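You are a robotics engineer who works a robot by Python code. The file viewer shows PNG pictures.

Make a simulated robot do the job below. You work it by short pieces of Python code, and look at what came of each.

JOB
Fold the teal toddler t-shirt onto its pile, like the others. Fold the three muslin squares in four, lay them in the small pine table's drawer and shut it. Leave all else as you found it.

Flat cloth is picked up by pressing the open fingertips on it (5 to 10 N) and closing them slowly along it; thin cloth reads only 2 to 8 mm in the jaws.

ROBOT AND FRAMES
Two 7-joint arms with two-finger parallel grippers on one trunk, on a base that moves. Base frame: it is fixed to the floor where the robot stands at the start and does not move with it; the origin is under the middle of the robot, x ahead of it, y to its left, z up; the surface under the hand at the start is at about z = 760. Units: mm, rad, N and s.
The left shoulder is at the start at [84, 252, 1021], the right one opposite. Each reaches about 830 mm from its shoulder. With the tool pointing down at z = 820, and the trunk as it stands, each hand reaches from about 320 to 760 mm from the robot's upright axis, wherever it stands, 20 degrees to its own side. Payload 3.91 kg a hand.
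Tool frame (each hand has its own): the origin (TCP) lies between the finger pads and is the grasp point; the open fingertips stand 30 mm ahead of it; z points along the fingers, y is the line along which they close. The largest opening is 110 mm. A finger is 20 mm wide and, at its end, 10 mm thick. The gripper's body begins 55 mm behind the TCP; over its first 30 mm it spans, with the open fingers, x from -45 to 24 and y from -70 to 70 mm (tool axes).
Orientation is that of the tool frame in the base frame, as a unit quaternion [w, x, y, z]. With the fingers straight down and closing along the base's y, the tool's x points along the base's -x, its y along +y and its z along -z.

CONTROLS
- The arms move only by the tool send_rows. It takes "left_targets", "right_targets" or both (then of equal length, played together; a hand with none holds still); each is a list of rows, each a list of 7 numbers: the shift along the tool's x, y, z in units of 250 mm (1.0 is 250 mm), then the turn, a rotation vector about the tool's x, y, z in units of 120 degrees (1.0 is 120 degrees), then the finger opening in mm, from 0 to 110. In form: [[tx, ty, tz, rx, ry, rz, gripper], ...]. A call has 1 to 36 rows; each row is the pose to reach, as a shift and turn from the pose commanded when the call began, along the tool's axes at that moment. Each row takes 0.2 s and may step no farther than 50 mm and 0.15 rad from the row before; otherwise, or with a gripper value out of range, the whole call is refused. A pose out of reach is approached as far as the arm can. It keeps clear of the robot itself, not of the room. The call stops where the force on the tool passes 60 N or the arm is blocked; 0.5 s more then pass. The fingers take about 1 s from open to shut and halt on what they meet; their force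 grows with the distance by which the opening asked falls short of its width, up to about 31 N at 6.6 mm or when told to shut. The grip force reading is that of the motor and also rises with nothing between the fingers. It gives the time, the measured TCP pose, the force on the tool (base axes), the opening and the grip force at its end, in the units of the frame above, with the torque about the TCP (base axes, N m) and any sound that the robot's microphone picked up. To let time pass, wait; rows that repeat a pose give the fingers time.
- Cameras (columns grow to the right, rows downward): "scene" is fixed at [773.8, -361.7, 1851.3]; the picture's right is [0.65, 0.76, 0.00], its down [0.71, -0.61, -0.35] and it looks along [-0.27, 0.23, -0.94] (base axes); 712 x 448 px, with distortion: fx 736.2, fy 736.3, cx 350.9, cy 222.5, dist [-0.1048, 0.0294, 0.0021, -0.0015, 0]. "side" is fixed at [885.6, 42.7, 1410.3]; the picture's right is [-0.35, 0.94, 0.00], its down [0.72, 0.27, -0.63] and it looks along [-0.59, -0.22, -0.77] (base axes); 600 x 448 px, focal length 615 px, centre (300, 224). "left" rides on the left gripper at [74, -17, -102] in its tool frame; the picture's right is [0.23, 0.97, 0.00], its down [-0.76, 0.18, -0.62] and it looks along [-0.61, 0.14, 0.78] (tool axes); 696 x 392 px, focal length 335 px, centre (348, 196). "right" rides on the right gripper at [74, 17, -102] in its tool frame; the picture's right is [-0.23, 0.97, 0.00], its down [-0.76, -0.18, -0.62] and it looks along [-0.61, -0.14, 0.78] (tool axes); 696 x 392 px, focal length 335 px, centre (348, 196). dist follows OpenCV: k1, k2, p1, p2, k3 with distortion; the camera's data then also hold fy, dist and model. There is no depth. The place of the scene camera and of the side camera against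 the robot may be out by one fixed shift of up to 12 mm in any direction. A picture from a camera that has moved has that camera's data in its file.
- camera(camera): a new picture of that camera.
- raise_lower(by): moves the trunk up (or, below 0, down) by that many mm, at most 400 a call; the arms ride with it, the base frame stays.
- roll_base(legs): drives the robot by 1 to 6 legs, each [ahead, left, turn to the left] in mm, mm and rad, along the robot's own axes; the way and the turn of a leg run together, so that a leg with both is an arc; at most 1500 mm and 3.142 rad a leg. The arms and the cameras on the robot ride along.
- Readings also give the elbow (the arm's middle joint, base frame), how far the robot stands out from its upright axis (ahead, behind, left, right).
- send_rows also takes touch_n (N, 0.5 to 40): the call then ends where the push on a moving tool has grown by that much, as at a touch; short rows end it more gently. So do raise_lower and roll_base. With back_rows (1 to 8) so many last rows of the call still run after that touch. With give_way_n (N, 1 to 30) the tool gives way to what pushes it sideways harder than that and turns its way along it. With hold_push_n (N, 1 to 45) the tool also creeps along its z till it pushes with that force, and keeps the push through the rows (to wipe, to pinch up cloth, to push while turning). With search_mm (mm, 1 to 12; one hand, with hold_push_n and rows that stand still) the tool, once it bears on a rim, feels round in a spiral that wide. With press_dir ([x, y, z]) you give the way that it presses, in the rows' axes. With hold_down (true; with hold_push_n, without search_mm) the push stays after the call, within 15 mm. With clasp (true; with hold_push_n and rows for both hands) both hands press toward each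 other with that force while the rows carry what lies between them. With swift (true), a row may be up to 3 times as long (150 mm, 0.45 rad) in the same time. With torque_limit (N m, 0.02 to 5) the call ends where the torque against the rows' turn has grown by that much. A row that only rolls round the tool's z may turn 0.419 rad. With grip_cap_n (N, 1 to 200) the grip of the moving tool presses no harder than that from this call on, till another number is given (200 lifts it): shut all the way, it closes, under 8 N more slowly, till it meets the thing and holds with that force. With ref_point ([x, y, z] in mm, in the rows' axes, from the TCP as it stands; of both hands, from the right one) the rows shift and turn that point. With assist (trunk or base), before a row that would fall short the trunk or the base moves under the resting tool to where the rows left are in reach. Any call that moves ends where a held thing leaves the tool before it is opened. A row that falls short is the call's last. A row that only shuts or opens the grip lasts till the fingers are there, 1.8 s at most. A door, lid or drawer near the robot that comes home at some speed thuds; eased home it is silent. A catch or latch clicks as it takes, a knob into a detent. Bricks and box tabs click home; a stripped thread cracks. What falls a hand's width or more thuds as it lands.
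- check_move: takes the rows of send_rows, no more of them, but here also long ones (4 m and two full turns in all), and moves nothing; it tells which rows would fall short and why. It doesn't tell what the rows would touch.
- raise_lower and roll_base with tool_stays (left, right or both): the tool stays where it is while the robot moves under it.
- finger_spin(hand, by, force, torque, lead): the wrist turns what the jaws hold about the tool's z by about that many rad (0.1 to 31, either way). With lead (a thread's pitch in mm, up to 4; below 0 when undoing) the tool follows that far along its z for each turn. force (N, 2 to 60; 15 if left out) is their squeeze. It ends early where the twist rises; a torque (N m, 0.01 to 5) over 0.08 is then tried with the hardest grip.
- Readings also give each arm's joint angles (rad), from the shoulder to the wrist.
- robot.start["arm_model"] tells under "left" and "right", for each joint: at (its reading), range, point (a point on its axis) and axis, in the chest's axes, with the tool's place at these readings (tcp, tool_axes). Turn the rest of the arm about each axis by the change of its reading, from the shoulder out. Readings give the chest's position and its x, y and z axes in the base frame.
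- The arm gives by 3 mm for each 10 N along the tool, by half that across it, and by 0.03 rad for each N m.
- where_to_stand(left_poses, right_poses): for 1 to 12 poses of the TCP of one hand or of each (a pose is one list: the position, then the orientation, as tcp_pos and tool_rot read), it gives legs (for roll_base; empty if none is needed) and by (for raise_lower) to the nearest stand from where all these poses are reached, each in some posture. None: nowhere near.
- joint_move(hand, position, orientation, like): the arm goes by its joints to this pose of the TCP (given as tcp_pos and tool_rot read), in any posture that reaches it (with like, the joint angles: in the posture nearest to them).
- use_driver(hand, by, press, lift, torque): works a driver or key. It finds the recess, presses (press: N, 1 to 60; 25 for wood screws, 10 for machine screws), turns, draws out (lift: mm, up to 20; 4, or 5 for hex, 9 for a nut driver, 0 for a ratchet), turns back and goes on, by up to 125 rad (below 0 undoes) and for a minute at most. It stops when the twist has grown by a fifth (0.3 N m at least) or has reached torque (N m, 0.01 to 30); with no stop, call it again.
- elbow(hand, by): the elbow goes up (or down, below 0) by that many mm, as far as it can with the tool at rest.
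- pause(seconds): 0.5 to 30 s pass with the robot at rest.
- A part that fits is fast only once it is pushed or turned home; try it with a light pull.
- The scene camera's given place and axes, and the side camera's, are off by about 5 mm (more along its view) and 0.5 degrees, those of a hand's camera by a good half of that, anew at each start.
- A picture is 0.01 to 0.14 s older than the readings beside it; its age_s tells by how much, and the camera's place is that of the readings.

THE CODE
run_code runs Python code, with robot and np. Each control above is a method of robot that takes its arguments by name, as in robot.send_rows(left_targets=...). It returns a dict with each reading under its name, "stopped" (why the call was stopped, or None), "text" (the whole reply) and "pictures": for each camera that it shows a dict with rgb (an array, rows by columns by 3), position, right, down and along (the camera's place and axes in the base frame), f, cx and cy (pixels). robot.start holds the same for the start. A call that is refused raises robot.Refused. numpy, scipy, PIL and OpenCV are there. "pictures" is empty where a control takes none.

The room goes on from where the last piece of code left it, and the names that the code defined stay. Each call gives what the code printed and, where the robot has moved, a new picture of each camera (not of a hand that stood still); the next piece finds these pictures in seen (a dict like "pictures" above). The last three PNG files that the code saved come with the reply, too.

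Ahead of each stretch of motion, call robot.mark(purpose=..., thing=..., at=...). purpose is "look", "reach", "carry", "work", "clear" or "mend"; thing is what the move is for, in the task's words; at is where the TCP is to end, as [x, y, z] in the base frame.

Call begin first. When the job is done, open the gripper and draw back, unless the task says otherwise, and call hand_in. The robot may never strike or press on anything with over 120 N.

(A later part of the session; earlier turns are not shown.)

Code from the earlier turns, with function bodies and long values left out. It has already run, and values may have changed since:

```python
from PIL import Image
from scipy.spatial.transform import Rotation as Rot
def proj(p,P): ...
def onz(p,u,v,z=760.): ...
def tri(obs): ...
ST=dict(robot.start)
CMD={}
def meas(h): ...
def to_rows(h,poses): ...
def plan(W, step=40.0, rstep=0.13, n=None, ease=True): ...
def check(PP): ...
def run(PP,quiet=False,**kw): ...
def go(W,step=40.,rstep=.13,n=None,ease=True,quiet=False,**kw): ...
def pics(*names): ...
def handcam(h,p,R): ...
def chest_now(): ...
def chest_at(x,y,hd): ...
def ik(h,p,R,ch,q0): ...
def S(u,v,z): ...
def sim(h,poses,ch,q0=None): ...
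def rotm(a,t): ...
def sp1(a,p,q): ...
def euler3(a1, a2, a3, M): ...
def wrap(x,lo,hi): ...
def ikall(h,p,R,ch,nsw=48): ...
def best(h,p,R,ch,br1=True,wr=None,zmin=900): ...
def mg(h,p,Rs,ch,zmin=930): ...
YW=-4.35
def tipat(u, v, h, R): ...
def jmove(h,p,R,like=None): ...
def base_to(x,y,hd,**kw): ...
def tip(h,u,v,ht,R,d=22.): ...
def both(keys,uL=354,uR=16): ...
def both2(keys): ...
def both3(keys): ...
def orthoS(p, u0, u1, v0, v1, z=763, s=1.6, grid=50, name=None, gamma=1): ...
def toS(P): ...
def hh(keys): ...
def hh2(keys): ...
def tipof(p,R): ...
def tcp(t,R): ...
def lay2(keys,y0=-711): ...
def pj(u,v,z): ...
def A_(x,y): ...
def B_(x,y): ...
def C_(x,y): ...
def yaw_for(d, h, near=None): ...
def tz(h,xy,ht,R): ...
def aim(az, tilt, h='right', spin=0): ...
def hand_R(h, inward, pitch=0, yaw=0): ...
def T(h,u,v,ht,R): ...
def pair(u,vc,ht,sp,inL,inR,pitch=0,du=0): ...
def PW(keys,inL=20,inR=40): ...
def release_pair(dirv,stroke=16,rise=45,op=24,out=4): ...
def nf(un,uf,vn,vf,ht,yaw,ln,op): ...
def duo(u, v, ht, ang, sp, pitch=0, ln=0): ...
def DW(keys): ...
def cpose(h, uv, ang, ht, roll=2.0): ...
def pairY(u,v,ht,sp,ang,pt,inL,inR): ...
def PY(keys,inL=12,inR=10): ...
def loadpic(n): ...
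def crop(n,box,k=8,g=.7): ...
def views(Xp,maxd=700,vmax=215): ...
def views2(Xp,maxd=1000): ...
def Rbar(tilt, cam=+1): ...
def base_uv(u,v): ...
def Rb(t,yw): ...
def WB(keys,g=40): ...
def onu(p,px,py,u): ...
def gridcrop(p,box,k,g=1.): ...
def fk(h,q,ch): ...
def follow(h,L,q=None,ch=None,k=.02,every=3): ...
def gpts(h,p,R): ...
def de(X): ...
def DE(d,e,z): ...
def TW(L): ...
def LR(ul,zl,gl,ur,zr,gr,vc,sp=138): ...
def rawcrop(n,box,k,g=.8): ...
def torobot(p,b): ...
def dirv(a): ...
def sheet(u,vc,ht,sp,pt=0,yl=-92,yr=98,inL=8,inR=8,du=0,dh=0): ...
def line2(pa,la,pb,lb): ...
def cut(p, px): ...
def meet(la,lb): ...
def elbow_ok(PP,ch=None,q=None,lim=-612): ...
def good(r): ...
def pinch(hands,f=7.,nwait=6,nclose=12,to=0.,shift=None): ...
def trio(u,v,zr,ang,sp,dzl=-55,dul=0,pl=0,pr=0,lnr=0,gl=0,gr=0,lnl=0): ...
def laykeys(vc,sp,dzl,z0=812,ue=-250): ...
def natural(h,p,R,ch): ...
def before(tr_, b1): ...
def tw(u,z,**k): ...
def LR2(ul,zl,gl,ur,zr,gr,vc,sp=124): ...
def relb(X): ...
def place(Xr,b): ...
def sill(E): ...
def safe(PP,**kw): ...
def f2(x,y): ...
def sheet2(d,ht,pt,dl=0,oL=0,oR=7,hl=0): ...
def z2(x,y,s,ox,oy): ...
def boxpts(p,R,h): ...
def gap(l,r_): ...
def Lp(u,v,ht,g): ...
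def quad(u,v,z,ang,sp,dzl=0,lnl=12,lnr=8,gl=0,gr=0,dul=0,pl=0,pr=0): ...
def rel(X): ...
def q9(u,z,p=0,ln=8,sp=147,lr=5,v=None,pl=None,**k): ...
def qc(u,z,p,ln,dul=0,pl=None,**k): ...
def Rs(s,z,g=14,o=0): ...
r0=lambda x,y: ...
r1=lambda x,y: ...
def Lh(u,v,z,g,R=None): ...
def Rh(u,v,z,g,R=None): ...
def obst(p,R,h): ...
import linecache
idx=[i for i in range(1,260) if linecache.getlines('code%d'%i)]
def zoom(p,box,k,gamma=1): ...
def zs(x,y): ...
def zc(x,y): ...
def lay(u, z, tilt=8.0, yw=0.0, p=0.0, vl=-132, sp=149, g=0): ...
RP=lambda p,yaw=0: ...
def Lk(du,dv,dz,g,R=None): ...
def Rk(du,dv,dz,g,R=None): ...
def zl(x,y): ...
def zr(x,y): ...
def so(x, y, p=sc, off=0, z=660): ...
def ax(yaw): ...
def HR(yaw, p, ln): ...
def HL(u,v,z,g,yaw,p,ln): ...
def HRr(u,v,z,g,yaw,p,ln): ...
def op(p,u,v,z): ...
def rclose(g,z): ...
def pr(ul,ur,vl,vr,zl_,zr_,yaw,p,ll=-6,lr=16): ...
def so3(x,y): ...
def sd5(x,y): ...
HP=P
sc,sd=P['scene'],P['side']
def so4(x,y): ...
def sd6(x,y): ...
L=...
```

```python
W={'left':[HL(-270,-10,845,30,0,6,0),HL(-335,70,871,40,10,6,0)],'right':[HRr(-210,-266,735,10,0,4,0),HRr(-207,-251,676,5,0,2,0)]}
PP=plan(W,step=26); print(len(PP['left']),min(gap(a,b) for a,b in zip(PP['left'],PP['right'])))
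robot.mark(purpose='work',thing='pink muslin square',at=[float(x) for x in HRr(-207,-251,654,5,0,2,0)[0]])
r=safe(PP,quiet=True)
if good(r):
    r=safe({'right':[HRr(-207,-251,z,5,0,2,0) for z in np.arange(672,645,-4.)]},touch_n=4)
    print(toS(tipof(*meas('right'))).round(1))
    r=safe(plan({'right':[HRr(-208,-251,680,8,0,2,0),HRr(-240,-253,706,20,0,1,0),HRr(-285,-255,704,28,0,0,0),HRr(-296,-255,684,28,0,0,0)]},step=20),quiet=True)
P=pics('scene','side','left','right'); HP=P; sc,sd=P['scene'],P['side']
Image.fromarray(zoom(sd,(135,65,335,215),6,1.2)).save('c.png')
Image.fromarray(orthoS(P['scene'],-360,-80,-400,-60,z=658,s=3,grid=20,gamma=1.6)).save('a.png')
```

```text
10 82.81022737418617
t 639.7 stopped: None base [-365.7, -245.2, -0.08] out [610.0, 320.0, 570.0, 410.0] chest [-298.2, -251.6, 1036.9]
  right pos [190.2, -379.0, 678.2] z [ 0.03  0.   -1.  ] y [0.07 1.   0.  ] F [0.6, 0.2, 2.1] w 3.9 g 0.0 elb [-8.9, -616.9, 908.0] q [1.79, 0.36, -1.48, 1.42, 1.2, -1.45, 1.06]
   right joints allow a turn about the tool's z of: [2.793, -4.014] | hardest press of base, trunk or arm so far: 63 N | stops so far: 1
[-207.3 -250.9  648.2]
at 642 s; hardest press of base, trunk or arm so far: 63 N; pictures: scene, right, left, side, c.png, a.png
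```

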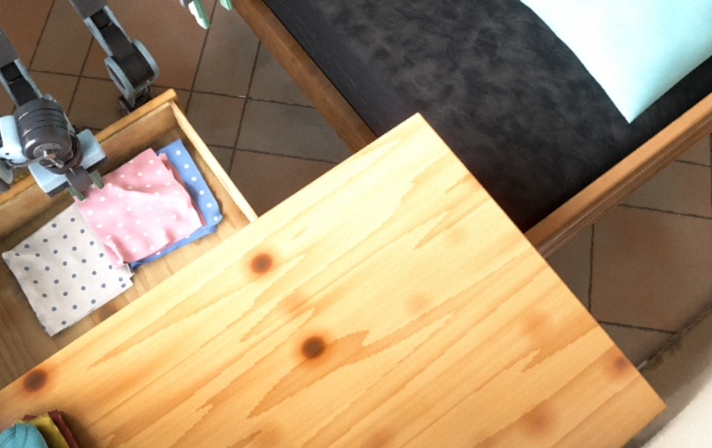

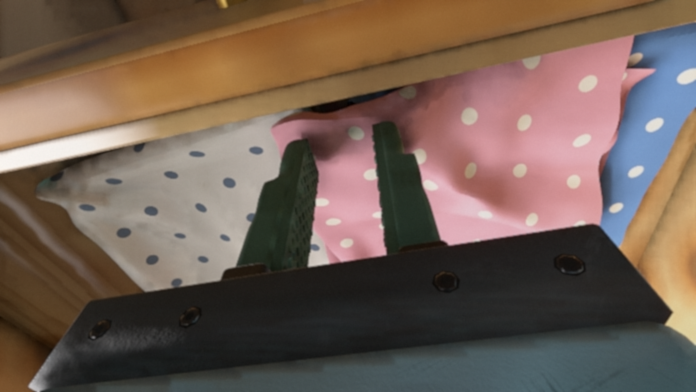

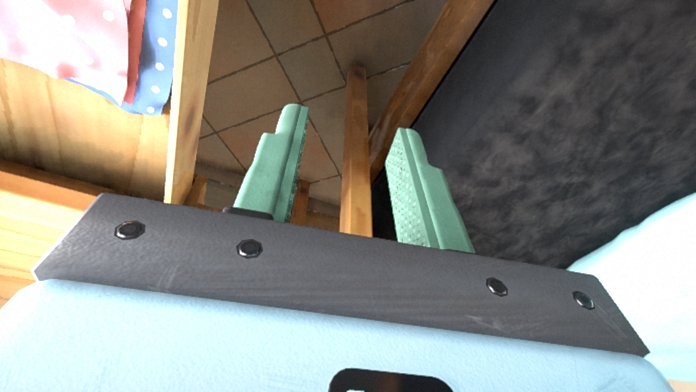

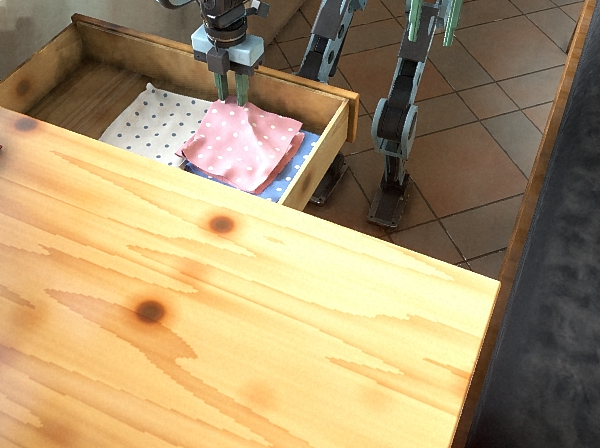

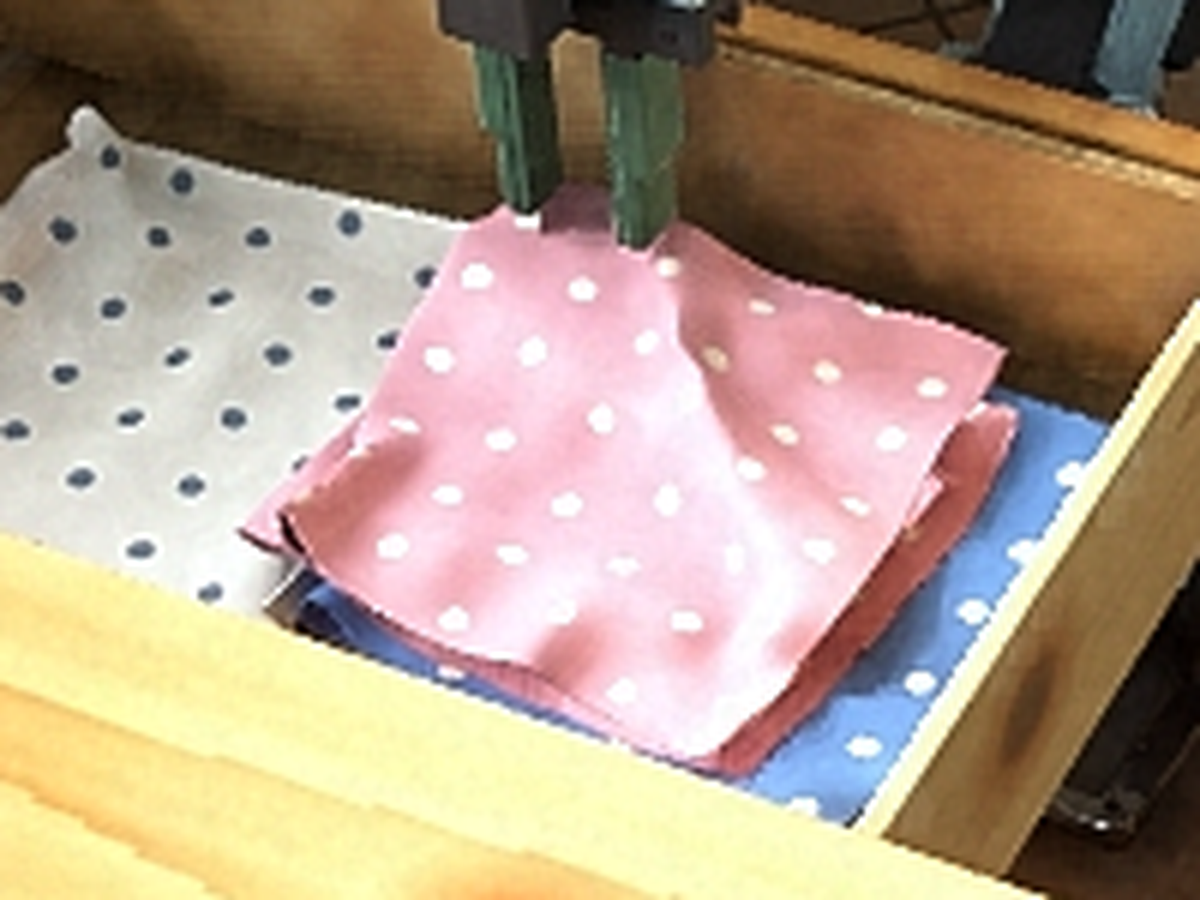

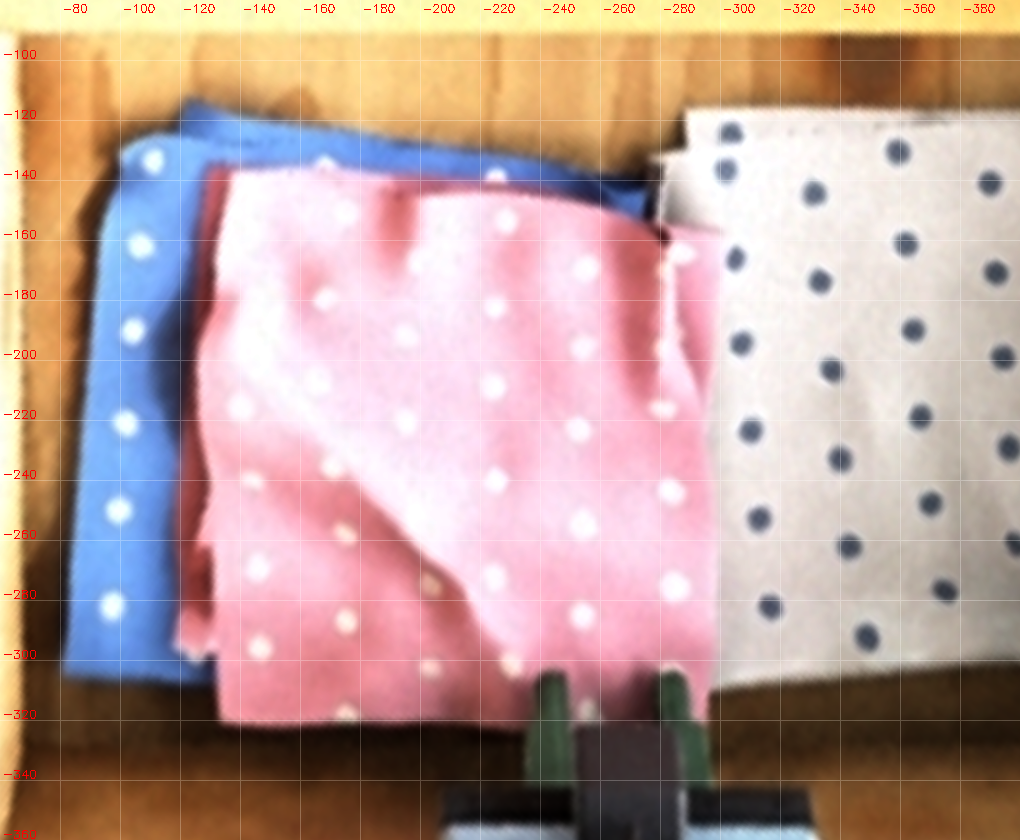

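```python
robot.mark(purpose='work',thing='pink muslin square',at=[float(x) for x in HRr(-296,-255,650,28,0,0,0)[0]])
r=safe({'right':[HRr(-296,-255,z,28,0,0,0) for z in (674,664,657,652,649)]},quiet=True); print(r['right_contact_force'],toS(tipof(*meas('right'))).round(1),obst(*meas('right'),'right'))
if good(r):
    robot.mark(purpose='work',thing='pink muslin square',at=[float(x) for x in HRr(-247,-199,650,8,0,0,0)[0]])
    L=plan({'right':[HRr(-295,-254,678,26,0,0,0),HRr(-280,-236,700,18,0,0,0),HRr(-252,-204,698,10,0,0,0),HRr(-247,-199,672,8,0,0,0)]},step=20,ease=False)['right']+[HRr(-247,-199,z,8,0,0,0) for z in (662,655,651,649)]
    r=safe({'right':L},quiet=True); print(r['right_contact_force'],toS(tipof(*meas('right'))).round(1))
def before1(k,b1):
    bx,by,bh=ST['robot x, y, heading']; x1,y1=base_uv(b1[0],b1[1]); M=Rot.from_euler('z',bh-np.radians(YW+b1[2]))
    p,R,g=k; return (M.apply(p-[x1,y1,0])+[bx,by,0],M*R,g)
B2=(-775,-60,-22)
kh=before1(HRr(-424,-335,775,20,0,4,-6),B2); print(toS(tipof(*kh[:2])))
PP=plan({'right':[HRr(-248,-200,690,10,0,0,0),HRr(-275,-225,755,14,8,2,-3),kh]},step=24); o=follow('right',PP['right'],every=3)
print(min(obst(*k[:2],'right')['front'] for k in PP['right']))
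robot.mark(purpose='reach',thing='drawer',at=[float(x) for x in kh[0]])
if good(r): r=safe(PP)
P=pics('scene','side','left','right'); HP=P; sc,sd=P['scene'],P['side']
Image.fromarray(zoom(sd,(85,65,335,215),5,1.2)).save('c.png')
Image.fromarray(orthoS(P['scene'],-360,-80,-480,-60,z=654,s=3,grid=20,gamma=1.8)).save('a.png')
```

```text
[0.1, -1.1, 7.4] [-295.3 -254.4  650.5] {'slab': 203, 'front': 14, 'wall': 123}
[0.0, 0.0, 1.6] [-246.5 -198.8  648.2]
[-344.85613293 -285.01179796  775.        ]
0 [1.8, 0.28, -1.49, 1.49, 1.21, -1.52, 1.21] err 0 0.00 elb [-382.0, -475.0, 907.0]
3 [1.89, 0.32, -1.45, 1.62, 1.28, -1.63, 1.22] err 0 0.00 elb [-375.0, -489.0, 938.0]
6 [1.99, 0.42, -1.5, 1.84, 1.35, -1.66, 1.21] err 0 0.00 elb [-377.0, -522.0, 972.0]
9 [2.05, 0.57, -1.54, 2.12, 1.36, -1.66, 1.19] err 0 0.00 elb [-395.0, -568.0, 990.0]
10 [2.05, 0.6, -1.55, 2.17, 1.36, -1.66, 1.18] err 0 0.00 elb [-399.0, -576.0, 991.0]
38
t 648.8 stopped: None base [-365.6, -245.2, -0.08] out [480.0, 320.0, 570.0, 480.0] chest [-298.0, -251.6, 1036.8]
  right pos [48.9, -400.0, 803.9] z [ 0.1  -0.08 -0.99] y [-0.29  0.95 -0.1 ] F [0.6, -0.4, 0.6] w 20.7 g 0.1 elb [-28.0, -687.1, 961.0] q [1.93, 0.59, -1.43, 2.17, 1.31, -1.76, 1.16]
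   right joints allow a turn about the tool's z of: [1.92, -4.189] | hardest press of base, trunk or arm so far: 63 N | stops so far: 1
at 649 s; hardest press of base, trunk or arm so far: 63 N; pictures: scene, right, side, c.png, a.png
```

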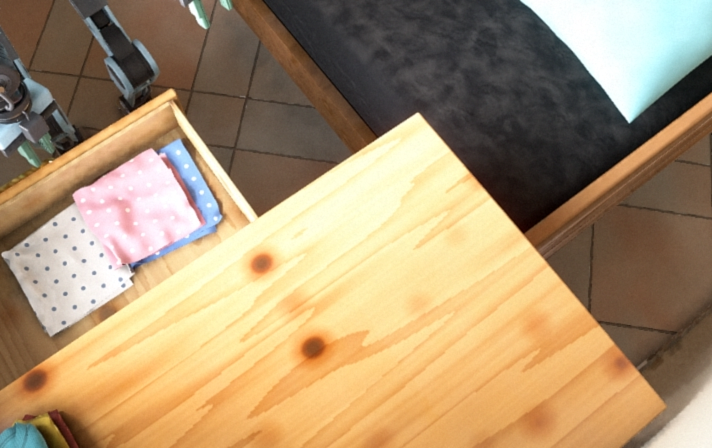

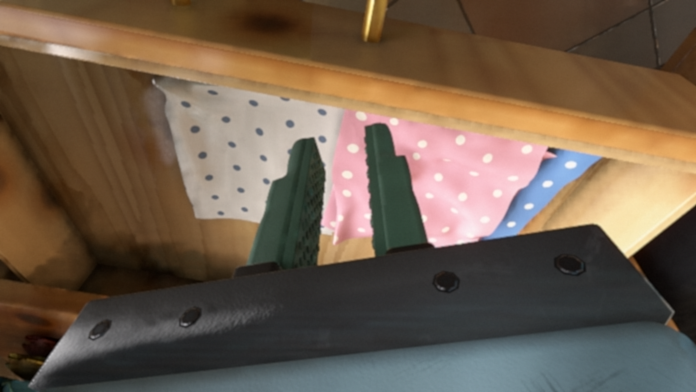

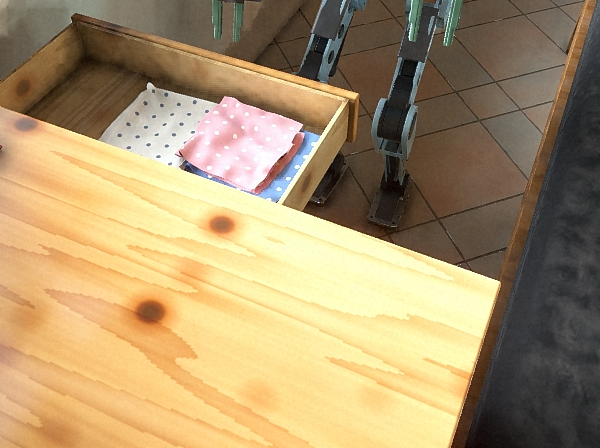

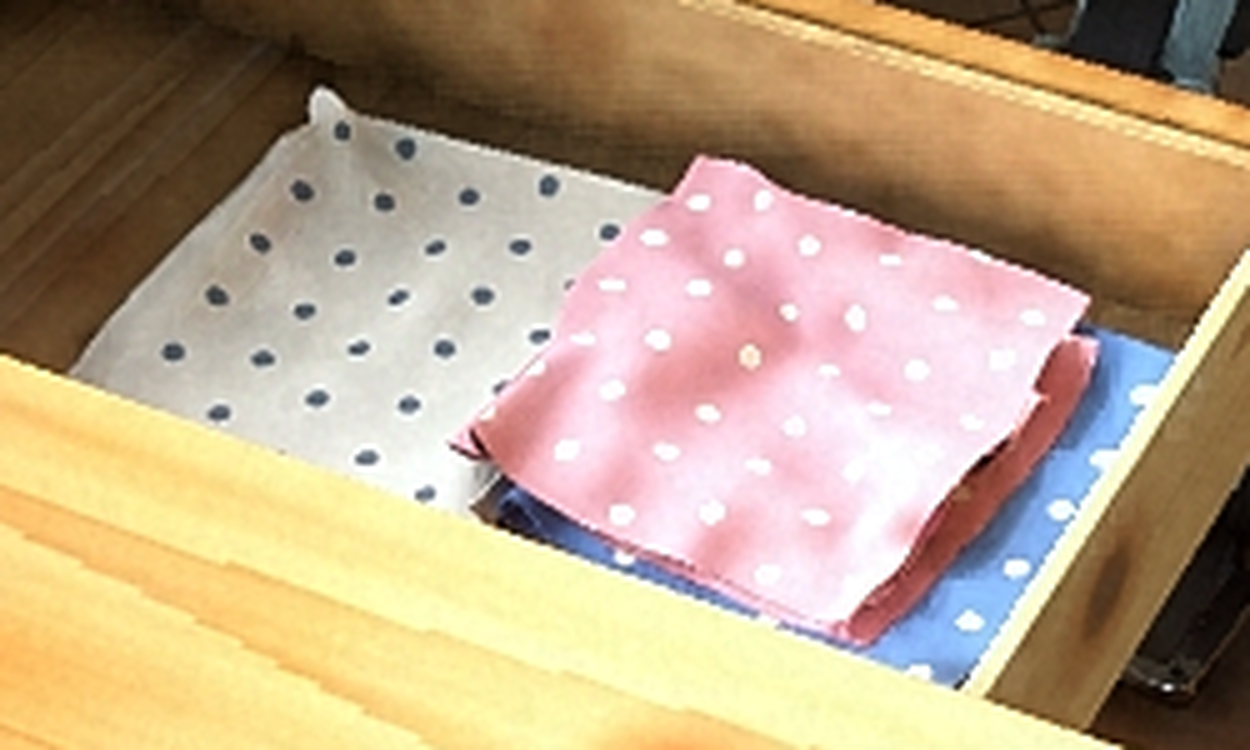

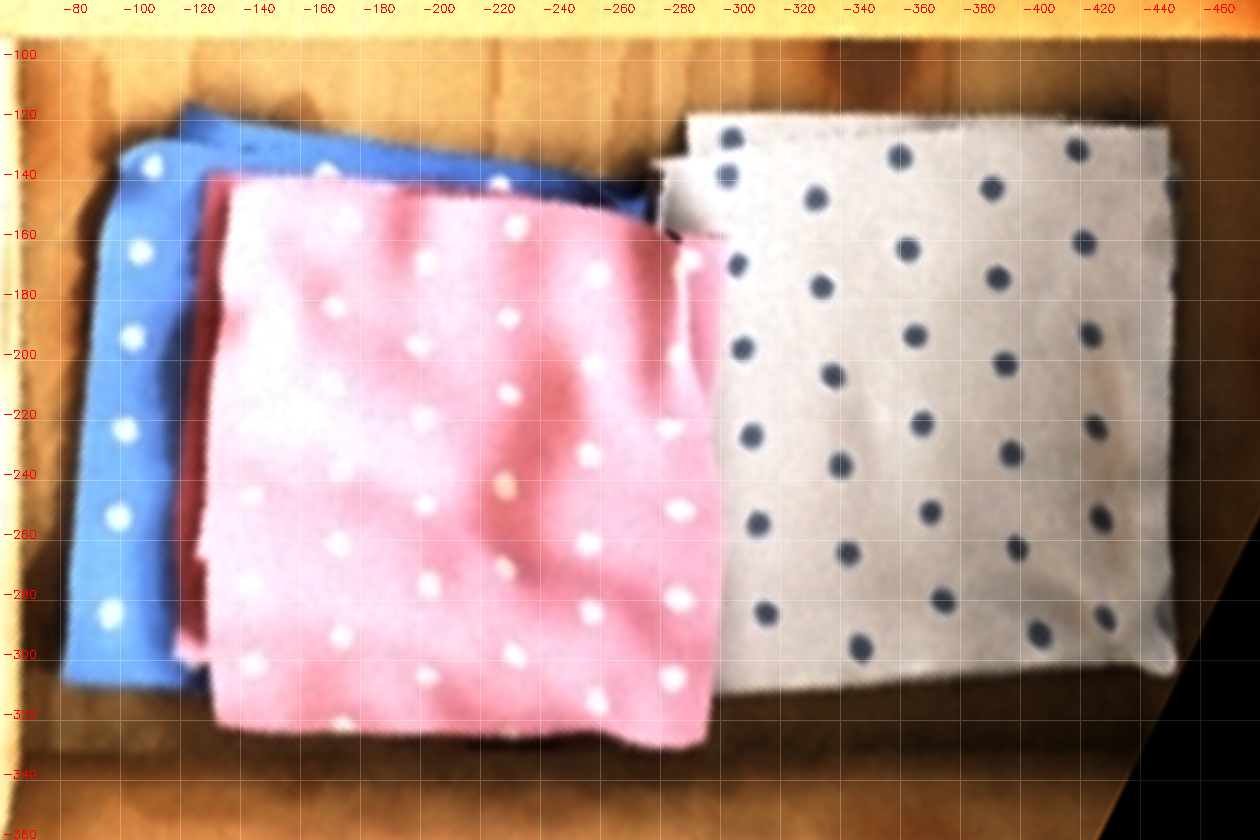

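```python
robot.mark(purpose='reach',thing='drawer',at=[float(x) for x in HRr(-424,-335,775,20,0,4,-6)[0]])
r=base_to(*base_uv(B2[0],B2[1]),YW+B2[2])
print(toS(tipof(*meas('right'))).round(1),toS(tipof(*meas('left'))).round(1),toS(np.array(ST['right_elbow'])).round())
P=pics('scene','side','right'); HP=P
Image.fromarray(orthoS(P['right'],-460,-320,-440,-240,z=680.5,s=5,grid=10,gamma=.8)).save('a.png')
```

```text
t 650.2 stopped: None base [-359.8, -141.1, -0.457] out [480.0, 320.0, 570.0, 480.0] chest [-298.9, -174.1, 1036.7]
  left pos [131.2, -129.5, 904.3] z [ 0.09 -0.03 -1.  ] y [0.28 0.96 0.  ] F [-0.5, -0.3, -0.1] w 39.0 g 0.0 elb [129.2, 180.9, 1058.1] q [2.32, 0.96, -1.51, 2.22, 1.65, -1.66, 1.43]
  right pos [-31.6, -440.0, 804.1] z [ 0.06 -0.11 -0.99] y [ 0.08  0.99 -0.11] F [0.3, -0.5, 0.6] w 20.7 g 0.1 elb [-209.1, -679.1, 961.0] q [1.93, 0.59, -1.43, 2.17, 1.31, -1.76, 1.16]
   hardest press of base, trunk or arm so far: 63 N | stops so far: 1
[-422.7 -331.8  774.3] [-283.3   -7.3  874.4] [-584. -581.  961.]
at 650 s; hardest press of base, trunk or arm so far: 63 N; pictures: scene, right, left, side, a.png
```

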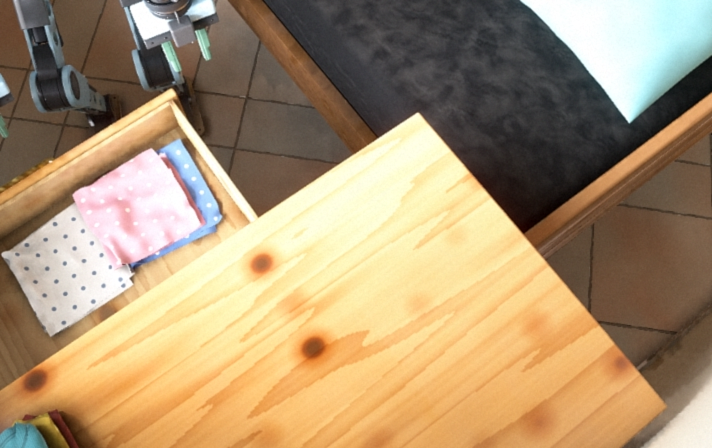

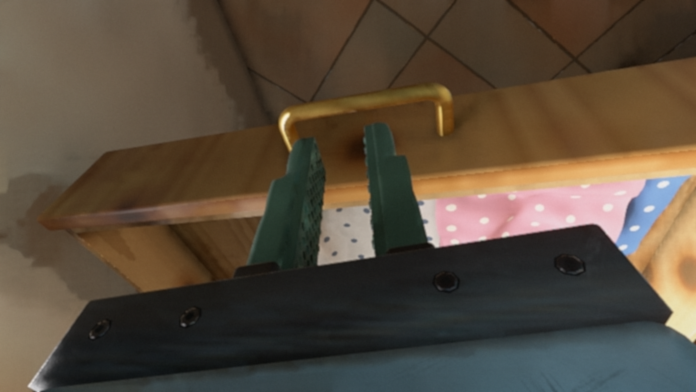

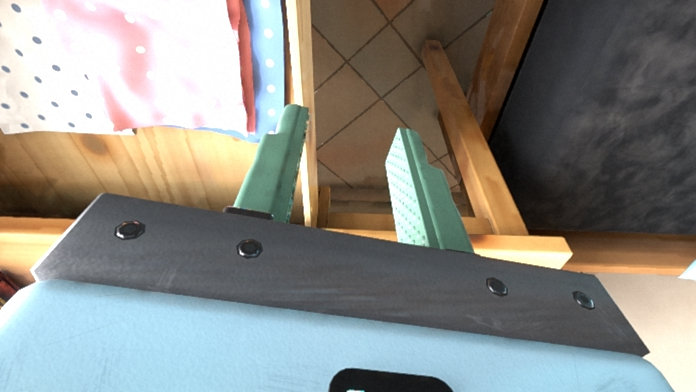

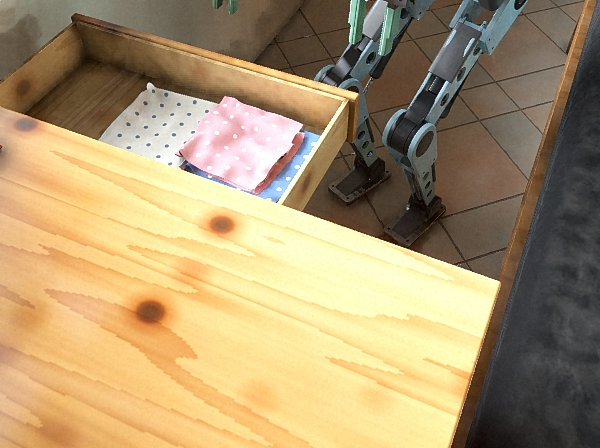

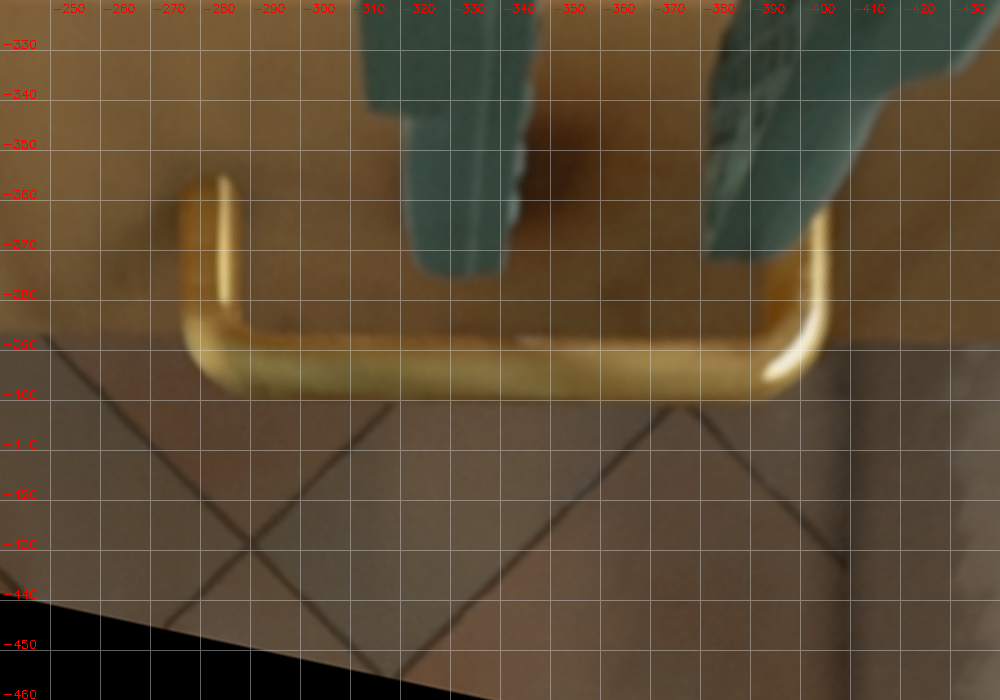

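```python
def push(ub,p,ln=-4,v=-337,d=15):
    a=np.radians(p); return HRr(ub-16*np.cos(a)+d*np.sin(a),v,680.5-16*np.sin(a)-d*np.cos(a),20,0,p,ln)
A=plan({'right':[HRr(-423,-335,700,20,0,4,-5),push(-402,4,-5)]},step=22)
W=[push(-390,4,-5),push(-340,9,-5),push(-260,19,-4),push(-180,28,-2),push(-104,36,0)]
CM=dict(CMD); CMD['right']=A['right'][-1][:2]
B=plan({'right':W},step=24); CMD.clear(); CMD.update(CM)
C=[push(u,36+(u+104)*.04,0) for u in np.arange(-99,-58,5.)]
allp=A['right']+B['right']+C; print(len(A['right']),len(B['right']),len(C))
print(check({'right':allp})[:300]); o=follow('right',allp,every=4); print(obst(*C[-1][:2],'right')['slab'])
robot.mark(purpose='reach',thing='drawer',at=[float(x) for x in A['right'][-1][0]])
r=safe(A,quiet=True); print(r['right_contact_force'] if r else None)
if good(r):
    robot.mark(purpose='work',thing='drawer',at=[float(x) for x in push(-70,37.4,0)[0]])
    r=safe(B)
P=pics('scene','side','right')
```

```text
6 15 9
every row is in reach
0 [1.99, 0.6, -1.53, 2.16, 1.31, -1.67, 1.17] err 0 0.00 elb [-583.0, -582.0, 976.0]
4 [1.85, 0.6, -1.64, 2.07, 1.12, -1.53, 1.12] err 0 0.00 elb [-594.0, -579.0, 933.0]
8 [1.85, 0.53, -1.64, 1.9, 1.06, -1.45, 1.05] err 0 0.00 elb [-576.0, -562.0, 928.0]
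12 [1.84, 0.43, -1.62, 1.68, 0.95, -1.28, 0.97] err 0 0.00 elb [-555.0, -539.0, 924.0]
16 [1.83, 0.32, -1.59, 1.39, 0.87, -1.07, 0.87] err 0 0.00 elb [-533.0, -508.0, 917.0]
20 [1.82, 0.17, -1.56, 1.05, 0.87, -0.84, 0.73] err 0 0.00 elb [-509.0, -464.0, 910.0]
24 [1.82, 0.1, -1.55, 0.91, 0.92, -0.79, 0.65] err 0 0.00 elb [-499.0, -443.0, 911.0]
28 [1.82, 0.01, -1.53, 0.74, 0.97, -0.74, 0.54] err 0 0.00 elb [-489.0, -416.0, 912.0]
29 [1.82, -0.01, -1.52, 0.68, 0.99, -0.73, 0.51] err 0 0.00 elb [-487.0, -408.0, 913.0]
31
[0.4, -0.5, 0.5]
t 655.1 stopped: None base [-359.7, -141.1, -0.457] out [740.0, 320.0, 570.0, 350.0] chest [-299.3, -175.4, 1037.1]
  right pos [265.5, -471.9, 682.5] z [ 0.58 -0.04 -0.81] y [ 0.07  1.   -0.  ] F [-1.6, -0.4, -2.9] w 20.7 g 0.0 elb [-129.9, -565.0, 897.1] q [1.76, 0.16, -1.46, 1.04, 0.82, -0.89, 0.67]
   right joints allow a turn about the tool's z of: [2.967, -4.014] | hardest press of base, trunk or arm so far: 63 N | stops so far: 1
at 655 s; hardest press of base, trunk or arm so far: 63 N; pictures: scene, right, side
```

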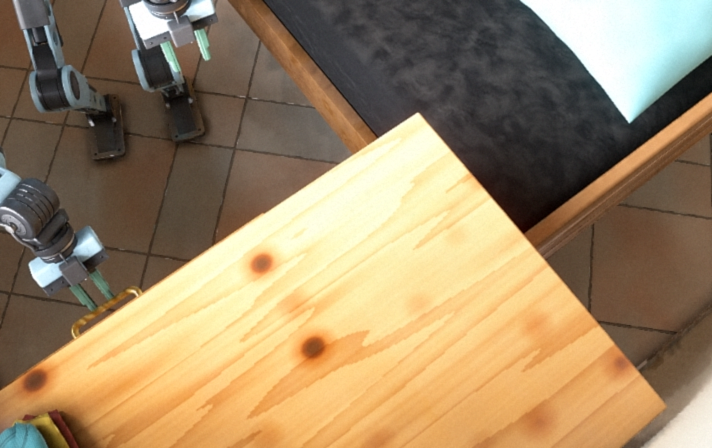

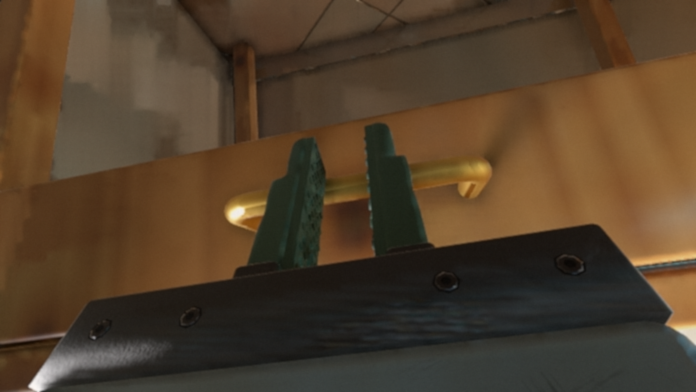

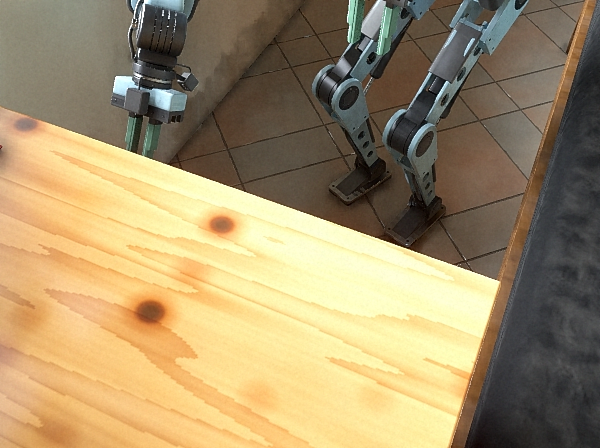

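```python
r=safe({'right':C},touch_n=9)
p,R=meas('right'); t=toS(tipof(p,R)); print(t.round(1),'bar u about',round(t[0]+16*np.cos(np.radians(37.4))-15*np.sin(np.radians(37.4)),1))
print([l for l in r['text'].split('\n') if 'sound' in l or 'heard' in l or 'micro' in l])
```

```text
t 657.2 stopped: stopped in row 8 (right hand): the force on the tool changed by as much as was asked; the commanded pose now lies on the row's line, as far along as the tool got base [-359.7, -141.1, -0.457] out [760.0, 320.0, 570.0, 320.0] chest [-299.5, -175.4, 1037.1]
  right pos [293.6, -473.9, 681.1] z [ 0.6  -0.04 -0.8 ] y [0.07 1.   0.  ] F [-3.9, -0.8, -2.3] w 20.7 g 0.2 elb [-114.0, -536.0, 898.8] q [1.77, 0.06, -1.43, 0.84, 0.87, -0.81, 0.56]
   right joints allow a turn about the tool's z of: [2.967, -3.84] | heard: thud | hardest press of base, trunk or arm so far: 63 N | stops so far: 1 | stopped in row 8 (right hand): the force on the tool changed by as much as was asked; the commanded pose now lies on the row's line, as far along as the tool got
[ -80.  -337.7  657.1] bar u about -76.4
['heard: thud']
at 657 s; hardest press of base, trunk or arm so far: 63 N; pictures: scene, right, side
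```

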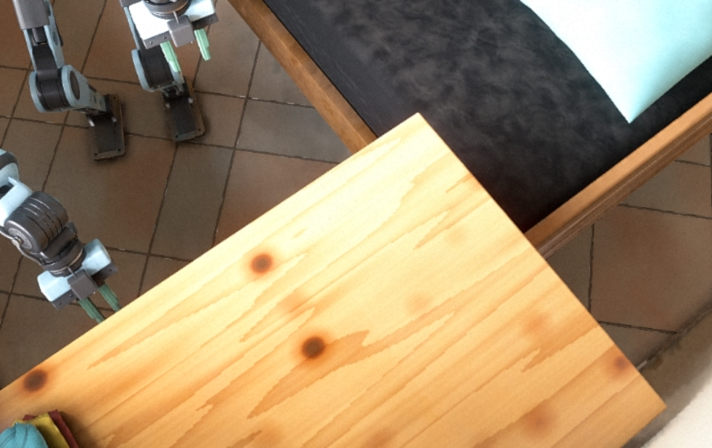

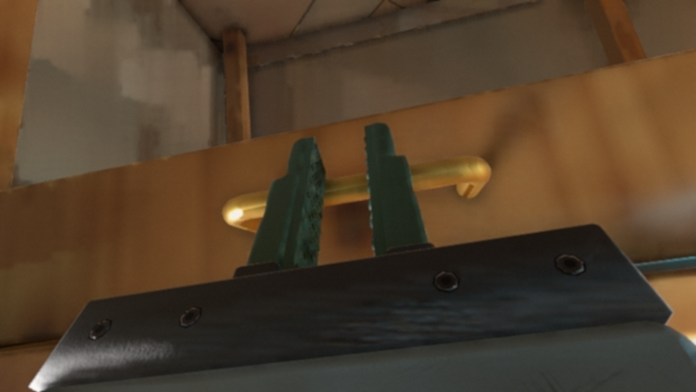

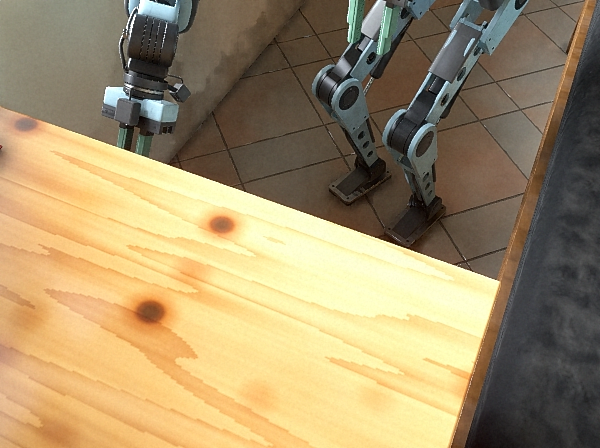

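```python
P=pics('right','left')
Image.fromarray(orthoS(P['right'],-130,-10,-440,-240,z=680.5,s=5,grid=10,gamma=.8)).save('a.png')
Image.fromarray(P['left']['rgb']).resize((1392,784),Image.LANCZOS).save('b.png')
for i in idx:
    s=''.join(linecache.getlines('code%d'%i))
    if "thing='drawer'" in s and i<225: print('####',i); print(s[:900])
```

```text
at 657 s; hardest press of base, trunk or arm so far: 63 N; pictures: a.png, b.png
```

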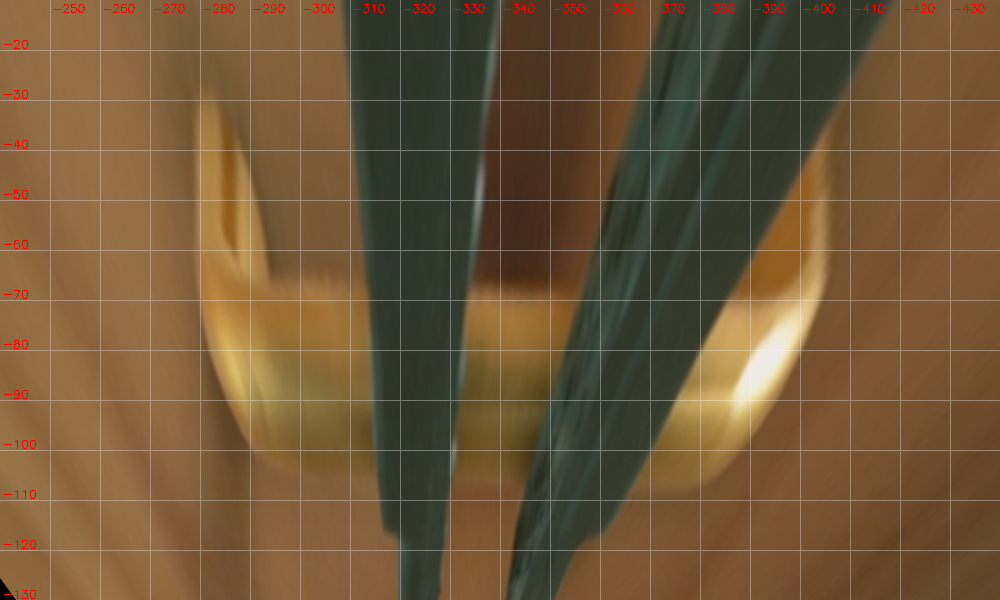

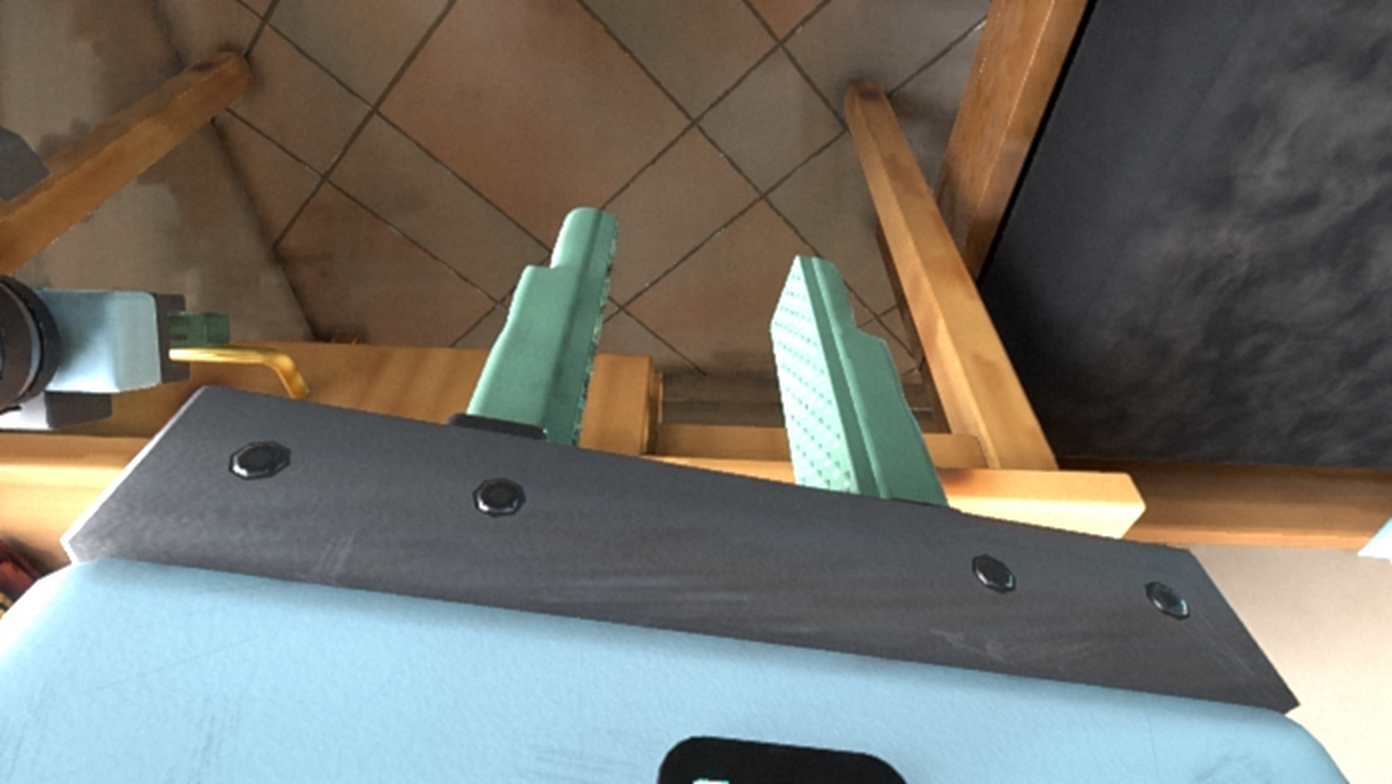

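```python
rc_a=P['right']; lc_a=P['left']
W={'right':[HRr(-115,-337,664,30,0,35,0),HRr(-180,-332,715,45,0,24,-2),HRr(-235,-322,790,60,0,12,-3)]}
PP=plan(W,step=26); o=follow('right',PP['right'],every=3)
robot.mark(purpose='clear',thing='drawer',at=[float(x) for x in W['right'][-1][0]])
r=safe(PP)
P=pics('scene','side','right','left')
Image.fromarray(P['right']['rgb']).resize((1392,784),Image.LANCZOS).save('b.png')
Image.fromarray(orthoS(P['right'],-130,-10,-440,-240,z=680.5,s=5,grid=10,gamma=.8)).save('a.png')
```

```text
0 [1.76, 0.11, -1.43, 0.93, 0.84, -0.85, 0.61] err 0 0.00 elb [-505.0, -445.0, 898.0]
3 [1.8, 0.25, -1.44, 1.28, 0.88, -1.13, 0.73] err 0 0.00 elb [-522.0, -490.0, 912.0]
6 [1.89, 0.3, -1.41, 1.45, 1.04, -1.4, 0.77] err 0 0.00 elb [-522.0, -506.0, 942.0]
9 [1.98, 0.29, -1.36, 1.5, 1.19, -1.59, 0.78] err 0 0.00 elb [-516.0, -507.0, 969.0]
t 659.7 stopped: None base [-359.8, -141.2, -0.457] out [620.0, 320.0, 570.0, 390.0] chest [-299.4, -175.3, 1037.0]
  right pos [150.9, -444.7, 819.7] z [ 0.21 -0.07 -0.98] y [ 0.09  0.99 -0.05] F [0.6, -0.5, 0.6] w 60.7 g 0.1 elb [-136.9, -613.0, 969.1] q [1.98, 0.3, -1.36, 1.51, 1.18, -1.59, 0.79]
   right joints allow a turn about the tool's z of: [2.443, -3.84] | hardest press of base, trunk or arm so far: 63 N | stops so far: 1
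at 660 s; hardest press of base, trunk or arm so far: 63 N; pictures: scene, right, side, b.png, a.png
```

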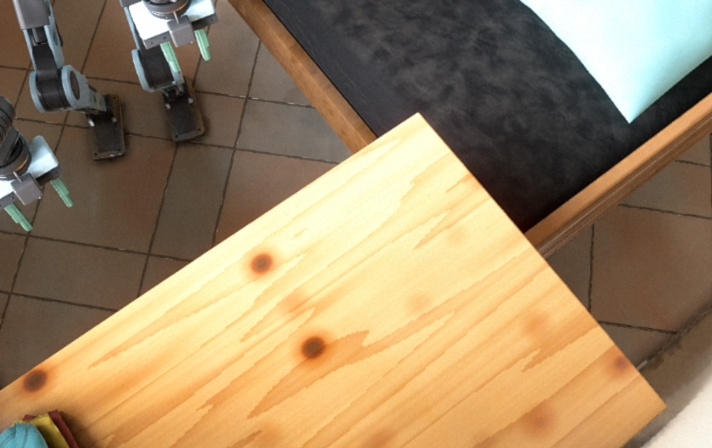

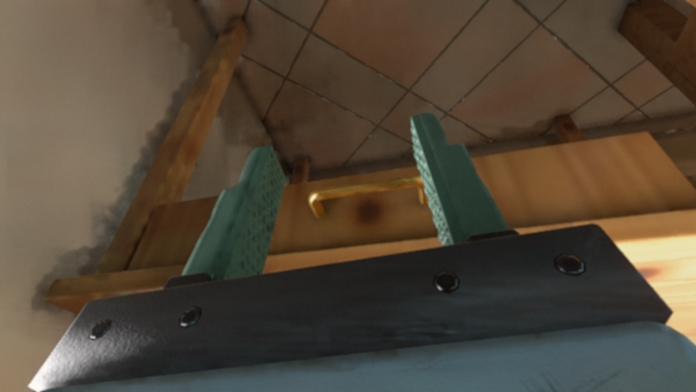

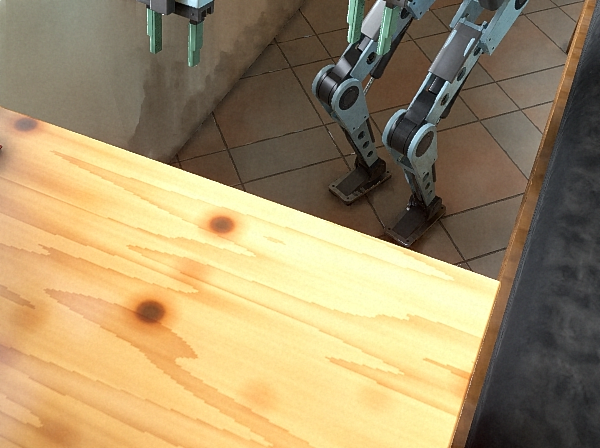

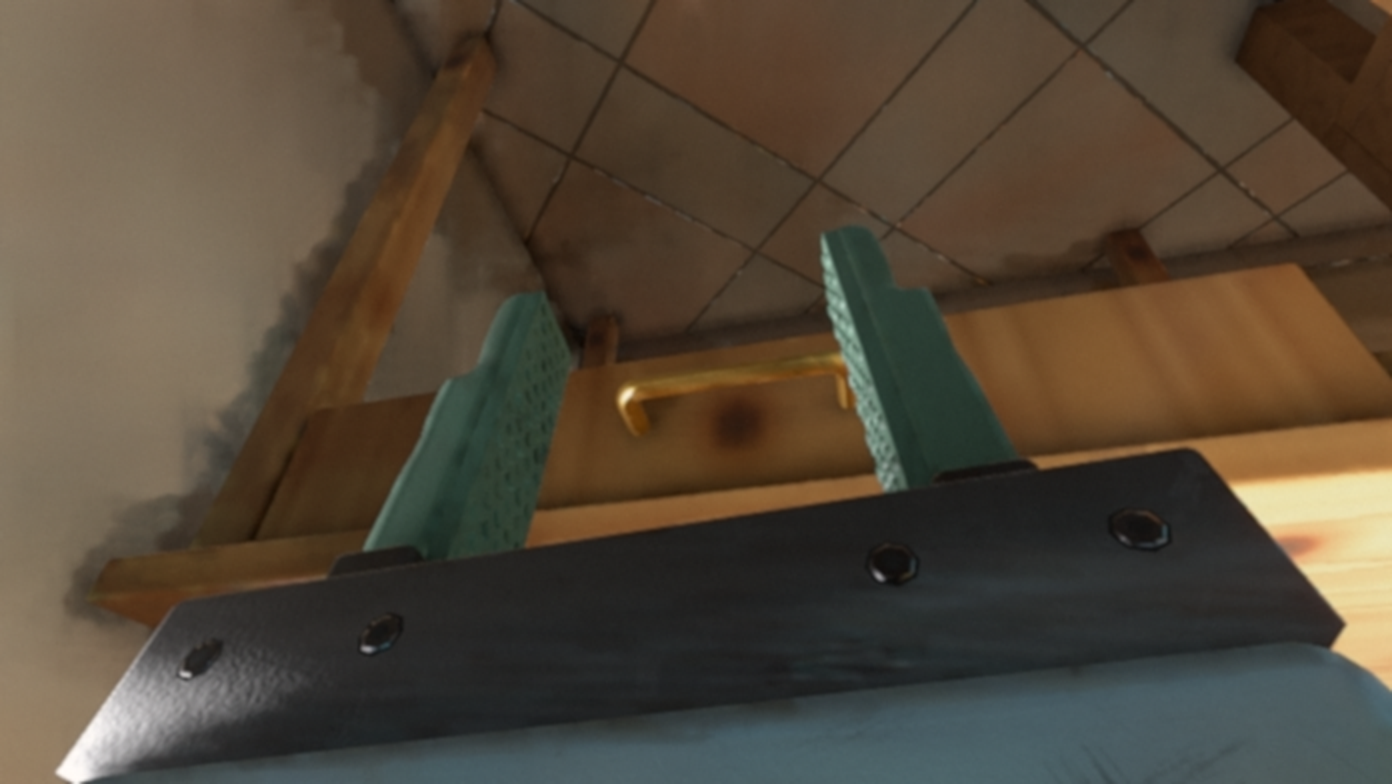

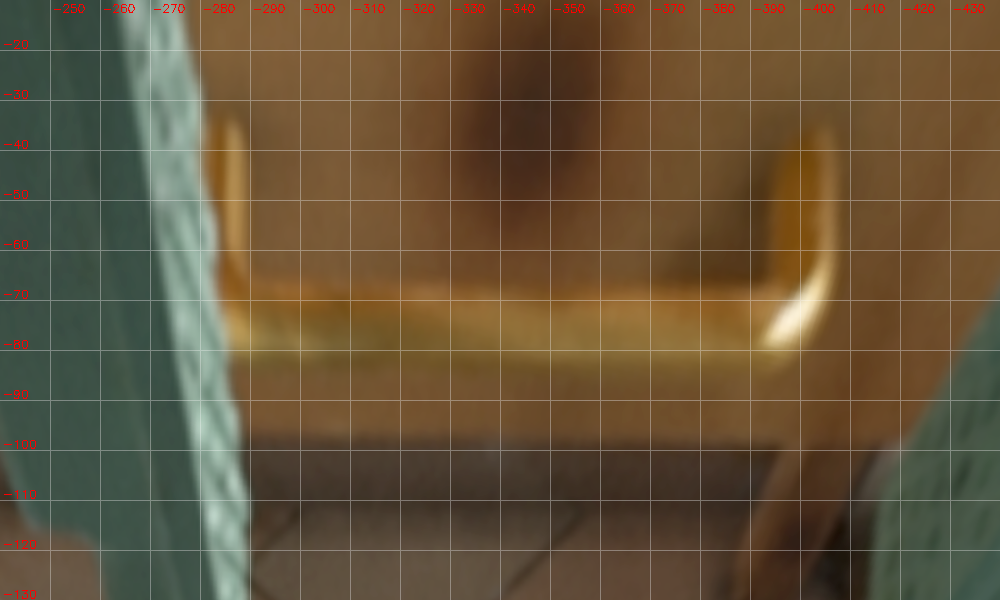

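```python
rc_b=P['right']
for v,ua,ub in((-360,-88,-76),(-303,-85.5,-75)):
    A_=toS(rc_a['position']); B_=toS(rc_b['position'])
    # rays in the u-z plane
    sa=(ua-A_[0])/(680.5-A_[2]); sb=(ub-B_[0])/(680.5-B_[2]); dz=(ub-ua)/(sa-sb)
    print('bar',round(ua+sa*dz,1),round(680.5+dz,1))
for nm,(x,y),z in[('slab lower edge',(700,494),735),('slab lower edge2',(1200,440),735),('slab upper edge',(1300,477),760),('slab corner low',(110,560),735),('slab corner up',(90,598),760),('panel bottom L',(1297,265),630),('panel bottom R',(313,410),630)]:
    print(nm,toS(onz(rc_b,*z2(x,y,2,0,0),z)).round(1))
X,e=tri([(rc_b,*z2(1297,265,2,0,0)),(P['left'],*z2(648,356,2,0,0))]); print('panel corner',toS(X).round(1),e)
Image.fromarray(np.hstack([zoom(P['scene'],(0,388,110,448),8,1.2),zoom(robot.start['pictures']['scene'],(0,388,110,448),8,1.2)])).save('a.png')
Image.fromarray(np.vstack([robot.start['pictures']['scene']['rgb'],P['scene']['rgb']])).save('c.png')
Image.fromarray(zoom(rc_b,(30,150,230,330),5,.6)).save('b.png')
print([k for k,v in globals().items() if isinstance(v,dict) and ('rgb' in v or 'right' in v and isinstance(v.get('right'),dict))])
```

```text
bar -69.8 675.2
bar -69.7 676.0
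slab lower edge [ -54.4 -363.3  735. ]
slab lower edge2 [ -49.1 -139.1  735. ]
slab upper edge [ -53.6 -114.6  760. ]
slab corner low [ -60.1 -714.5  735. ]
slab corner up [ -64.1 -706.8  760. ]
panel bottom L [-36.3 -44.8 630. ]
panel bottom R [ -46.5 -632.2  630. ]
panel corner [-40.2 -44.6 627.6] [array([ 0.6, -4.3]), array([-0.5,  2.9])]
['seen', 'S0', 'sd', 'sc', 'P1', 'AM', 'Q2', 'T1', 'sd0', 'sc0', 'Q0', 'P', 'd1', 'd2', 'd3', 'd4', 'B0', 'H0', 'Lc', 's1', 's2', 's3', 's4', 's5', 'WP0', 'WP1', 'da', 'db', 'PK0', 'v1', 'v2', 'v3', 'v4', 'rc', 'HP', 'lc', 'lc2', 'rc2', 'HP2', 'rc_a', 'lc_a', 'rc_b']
at 660 s; hardest press of base, trunk or arm so far: 63 N; pictures: a.png, c.png, b.png
```

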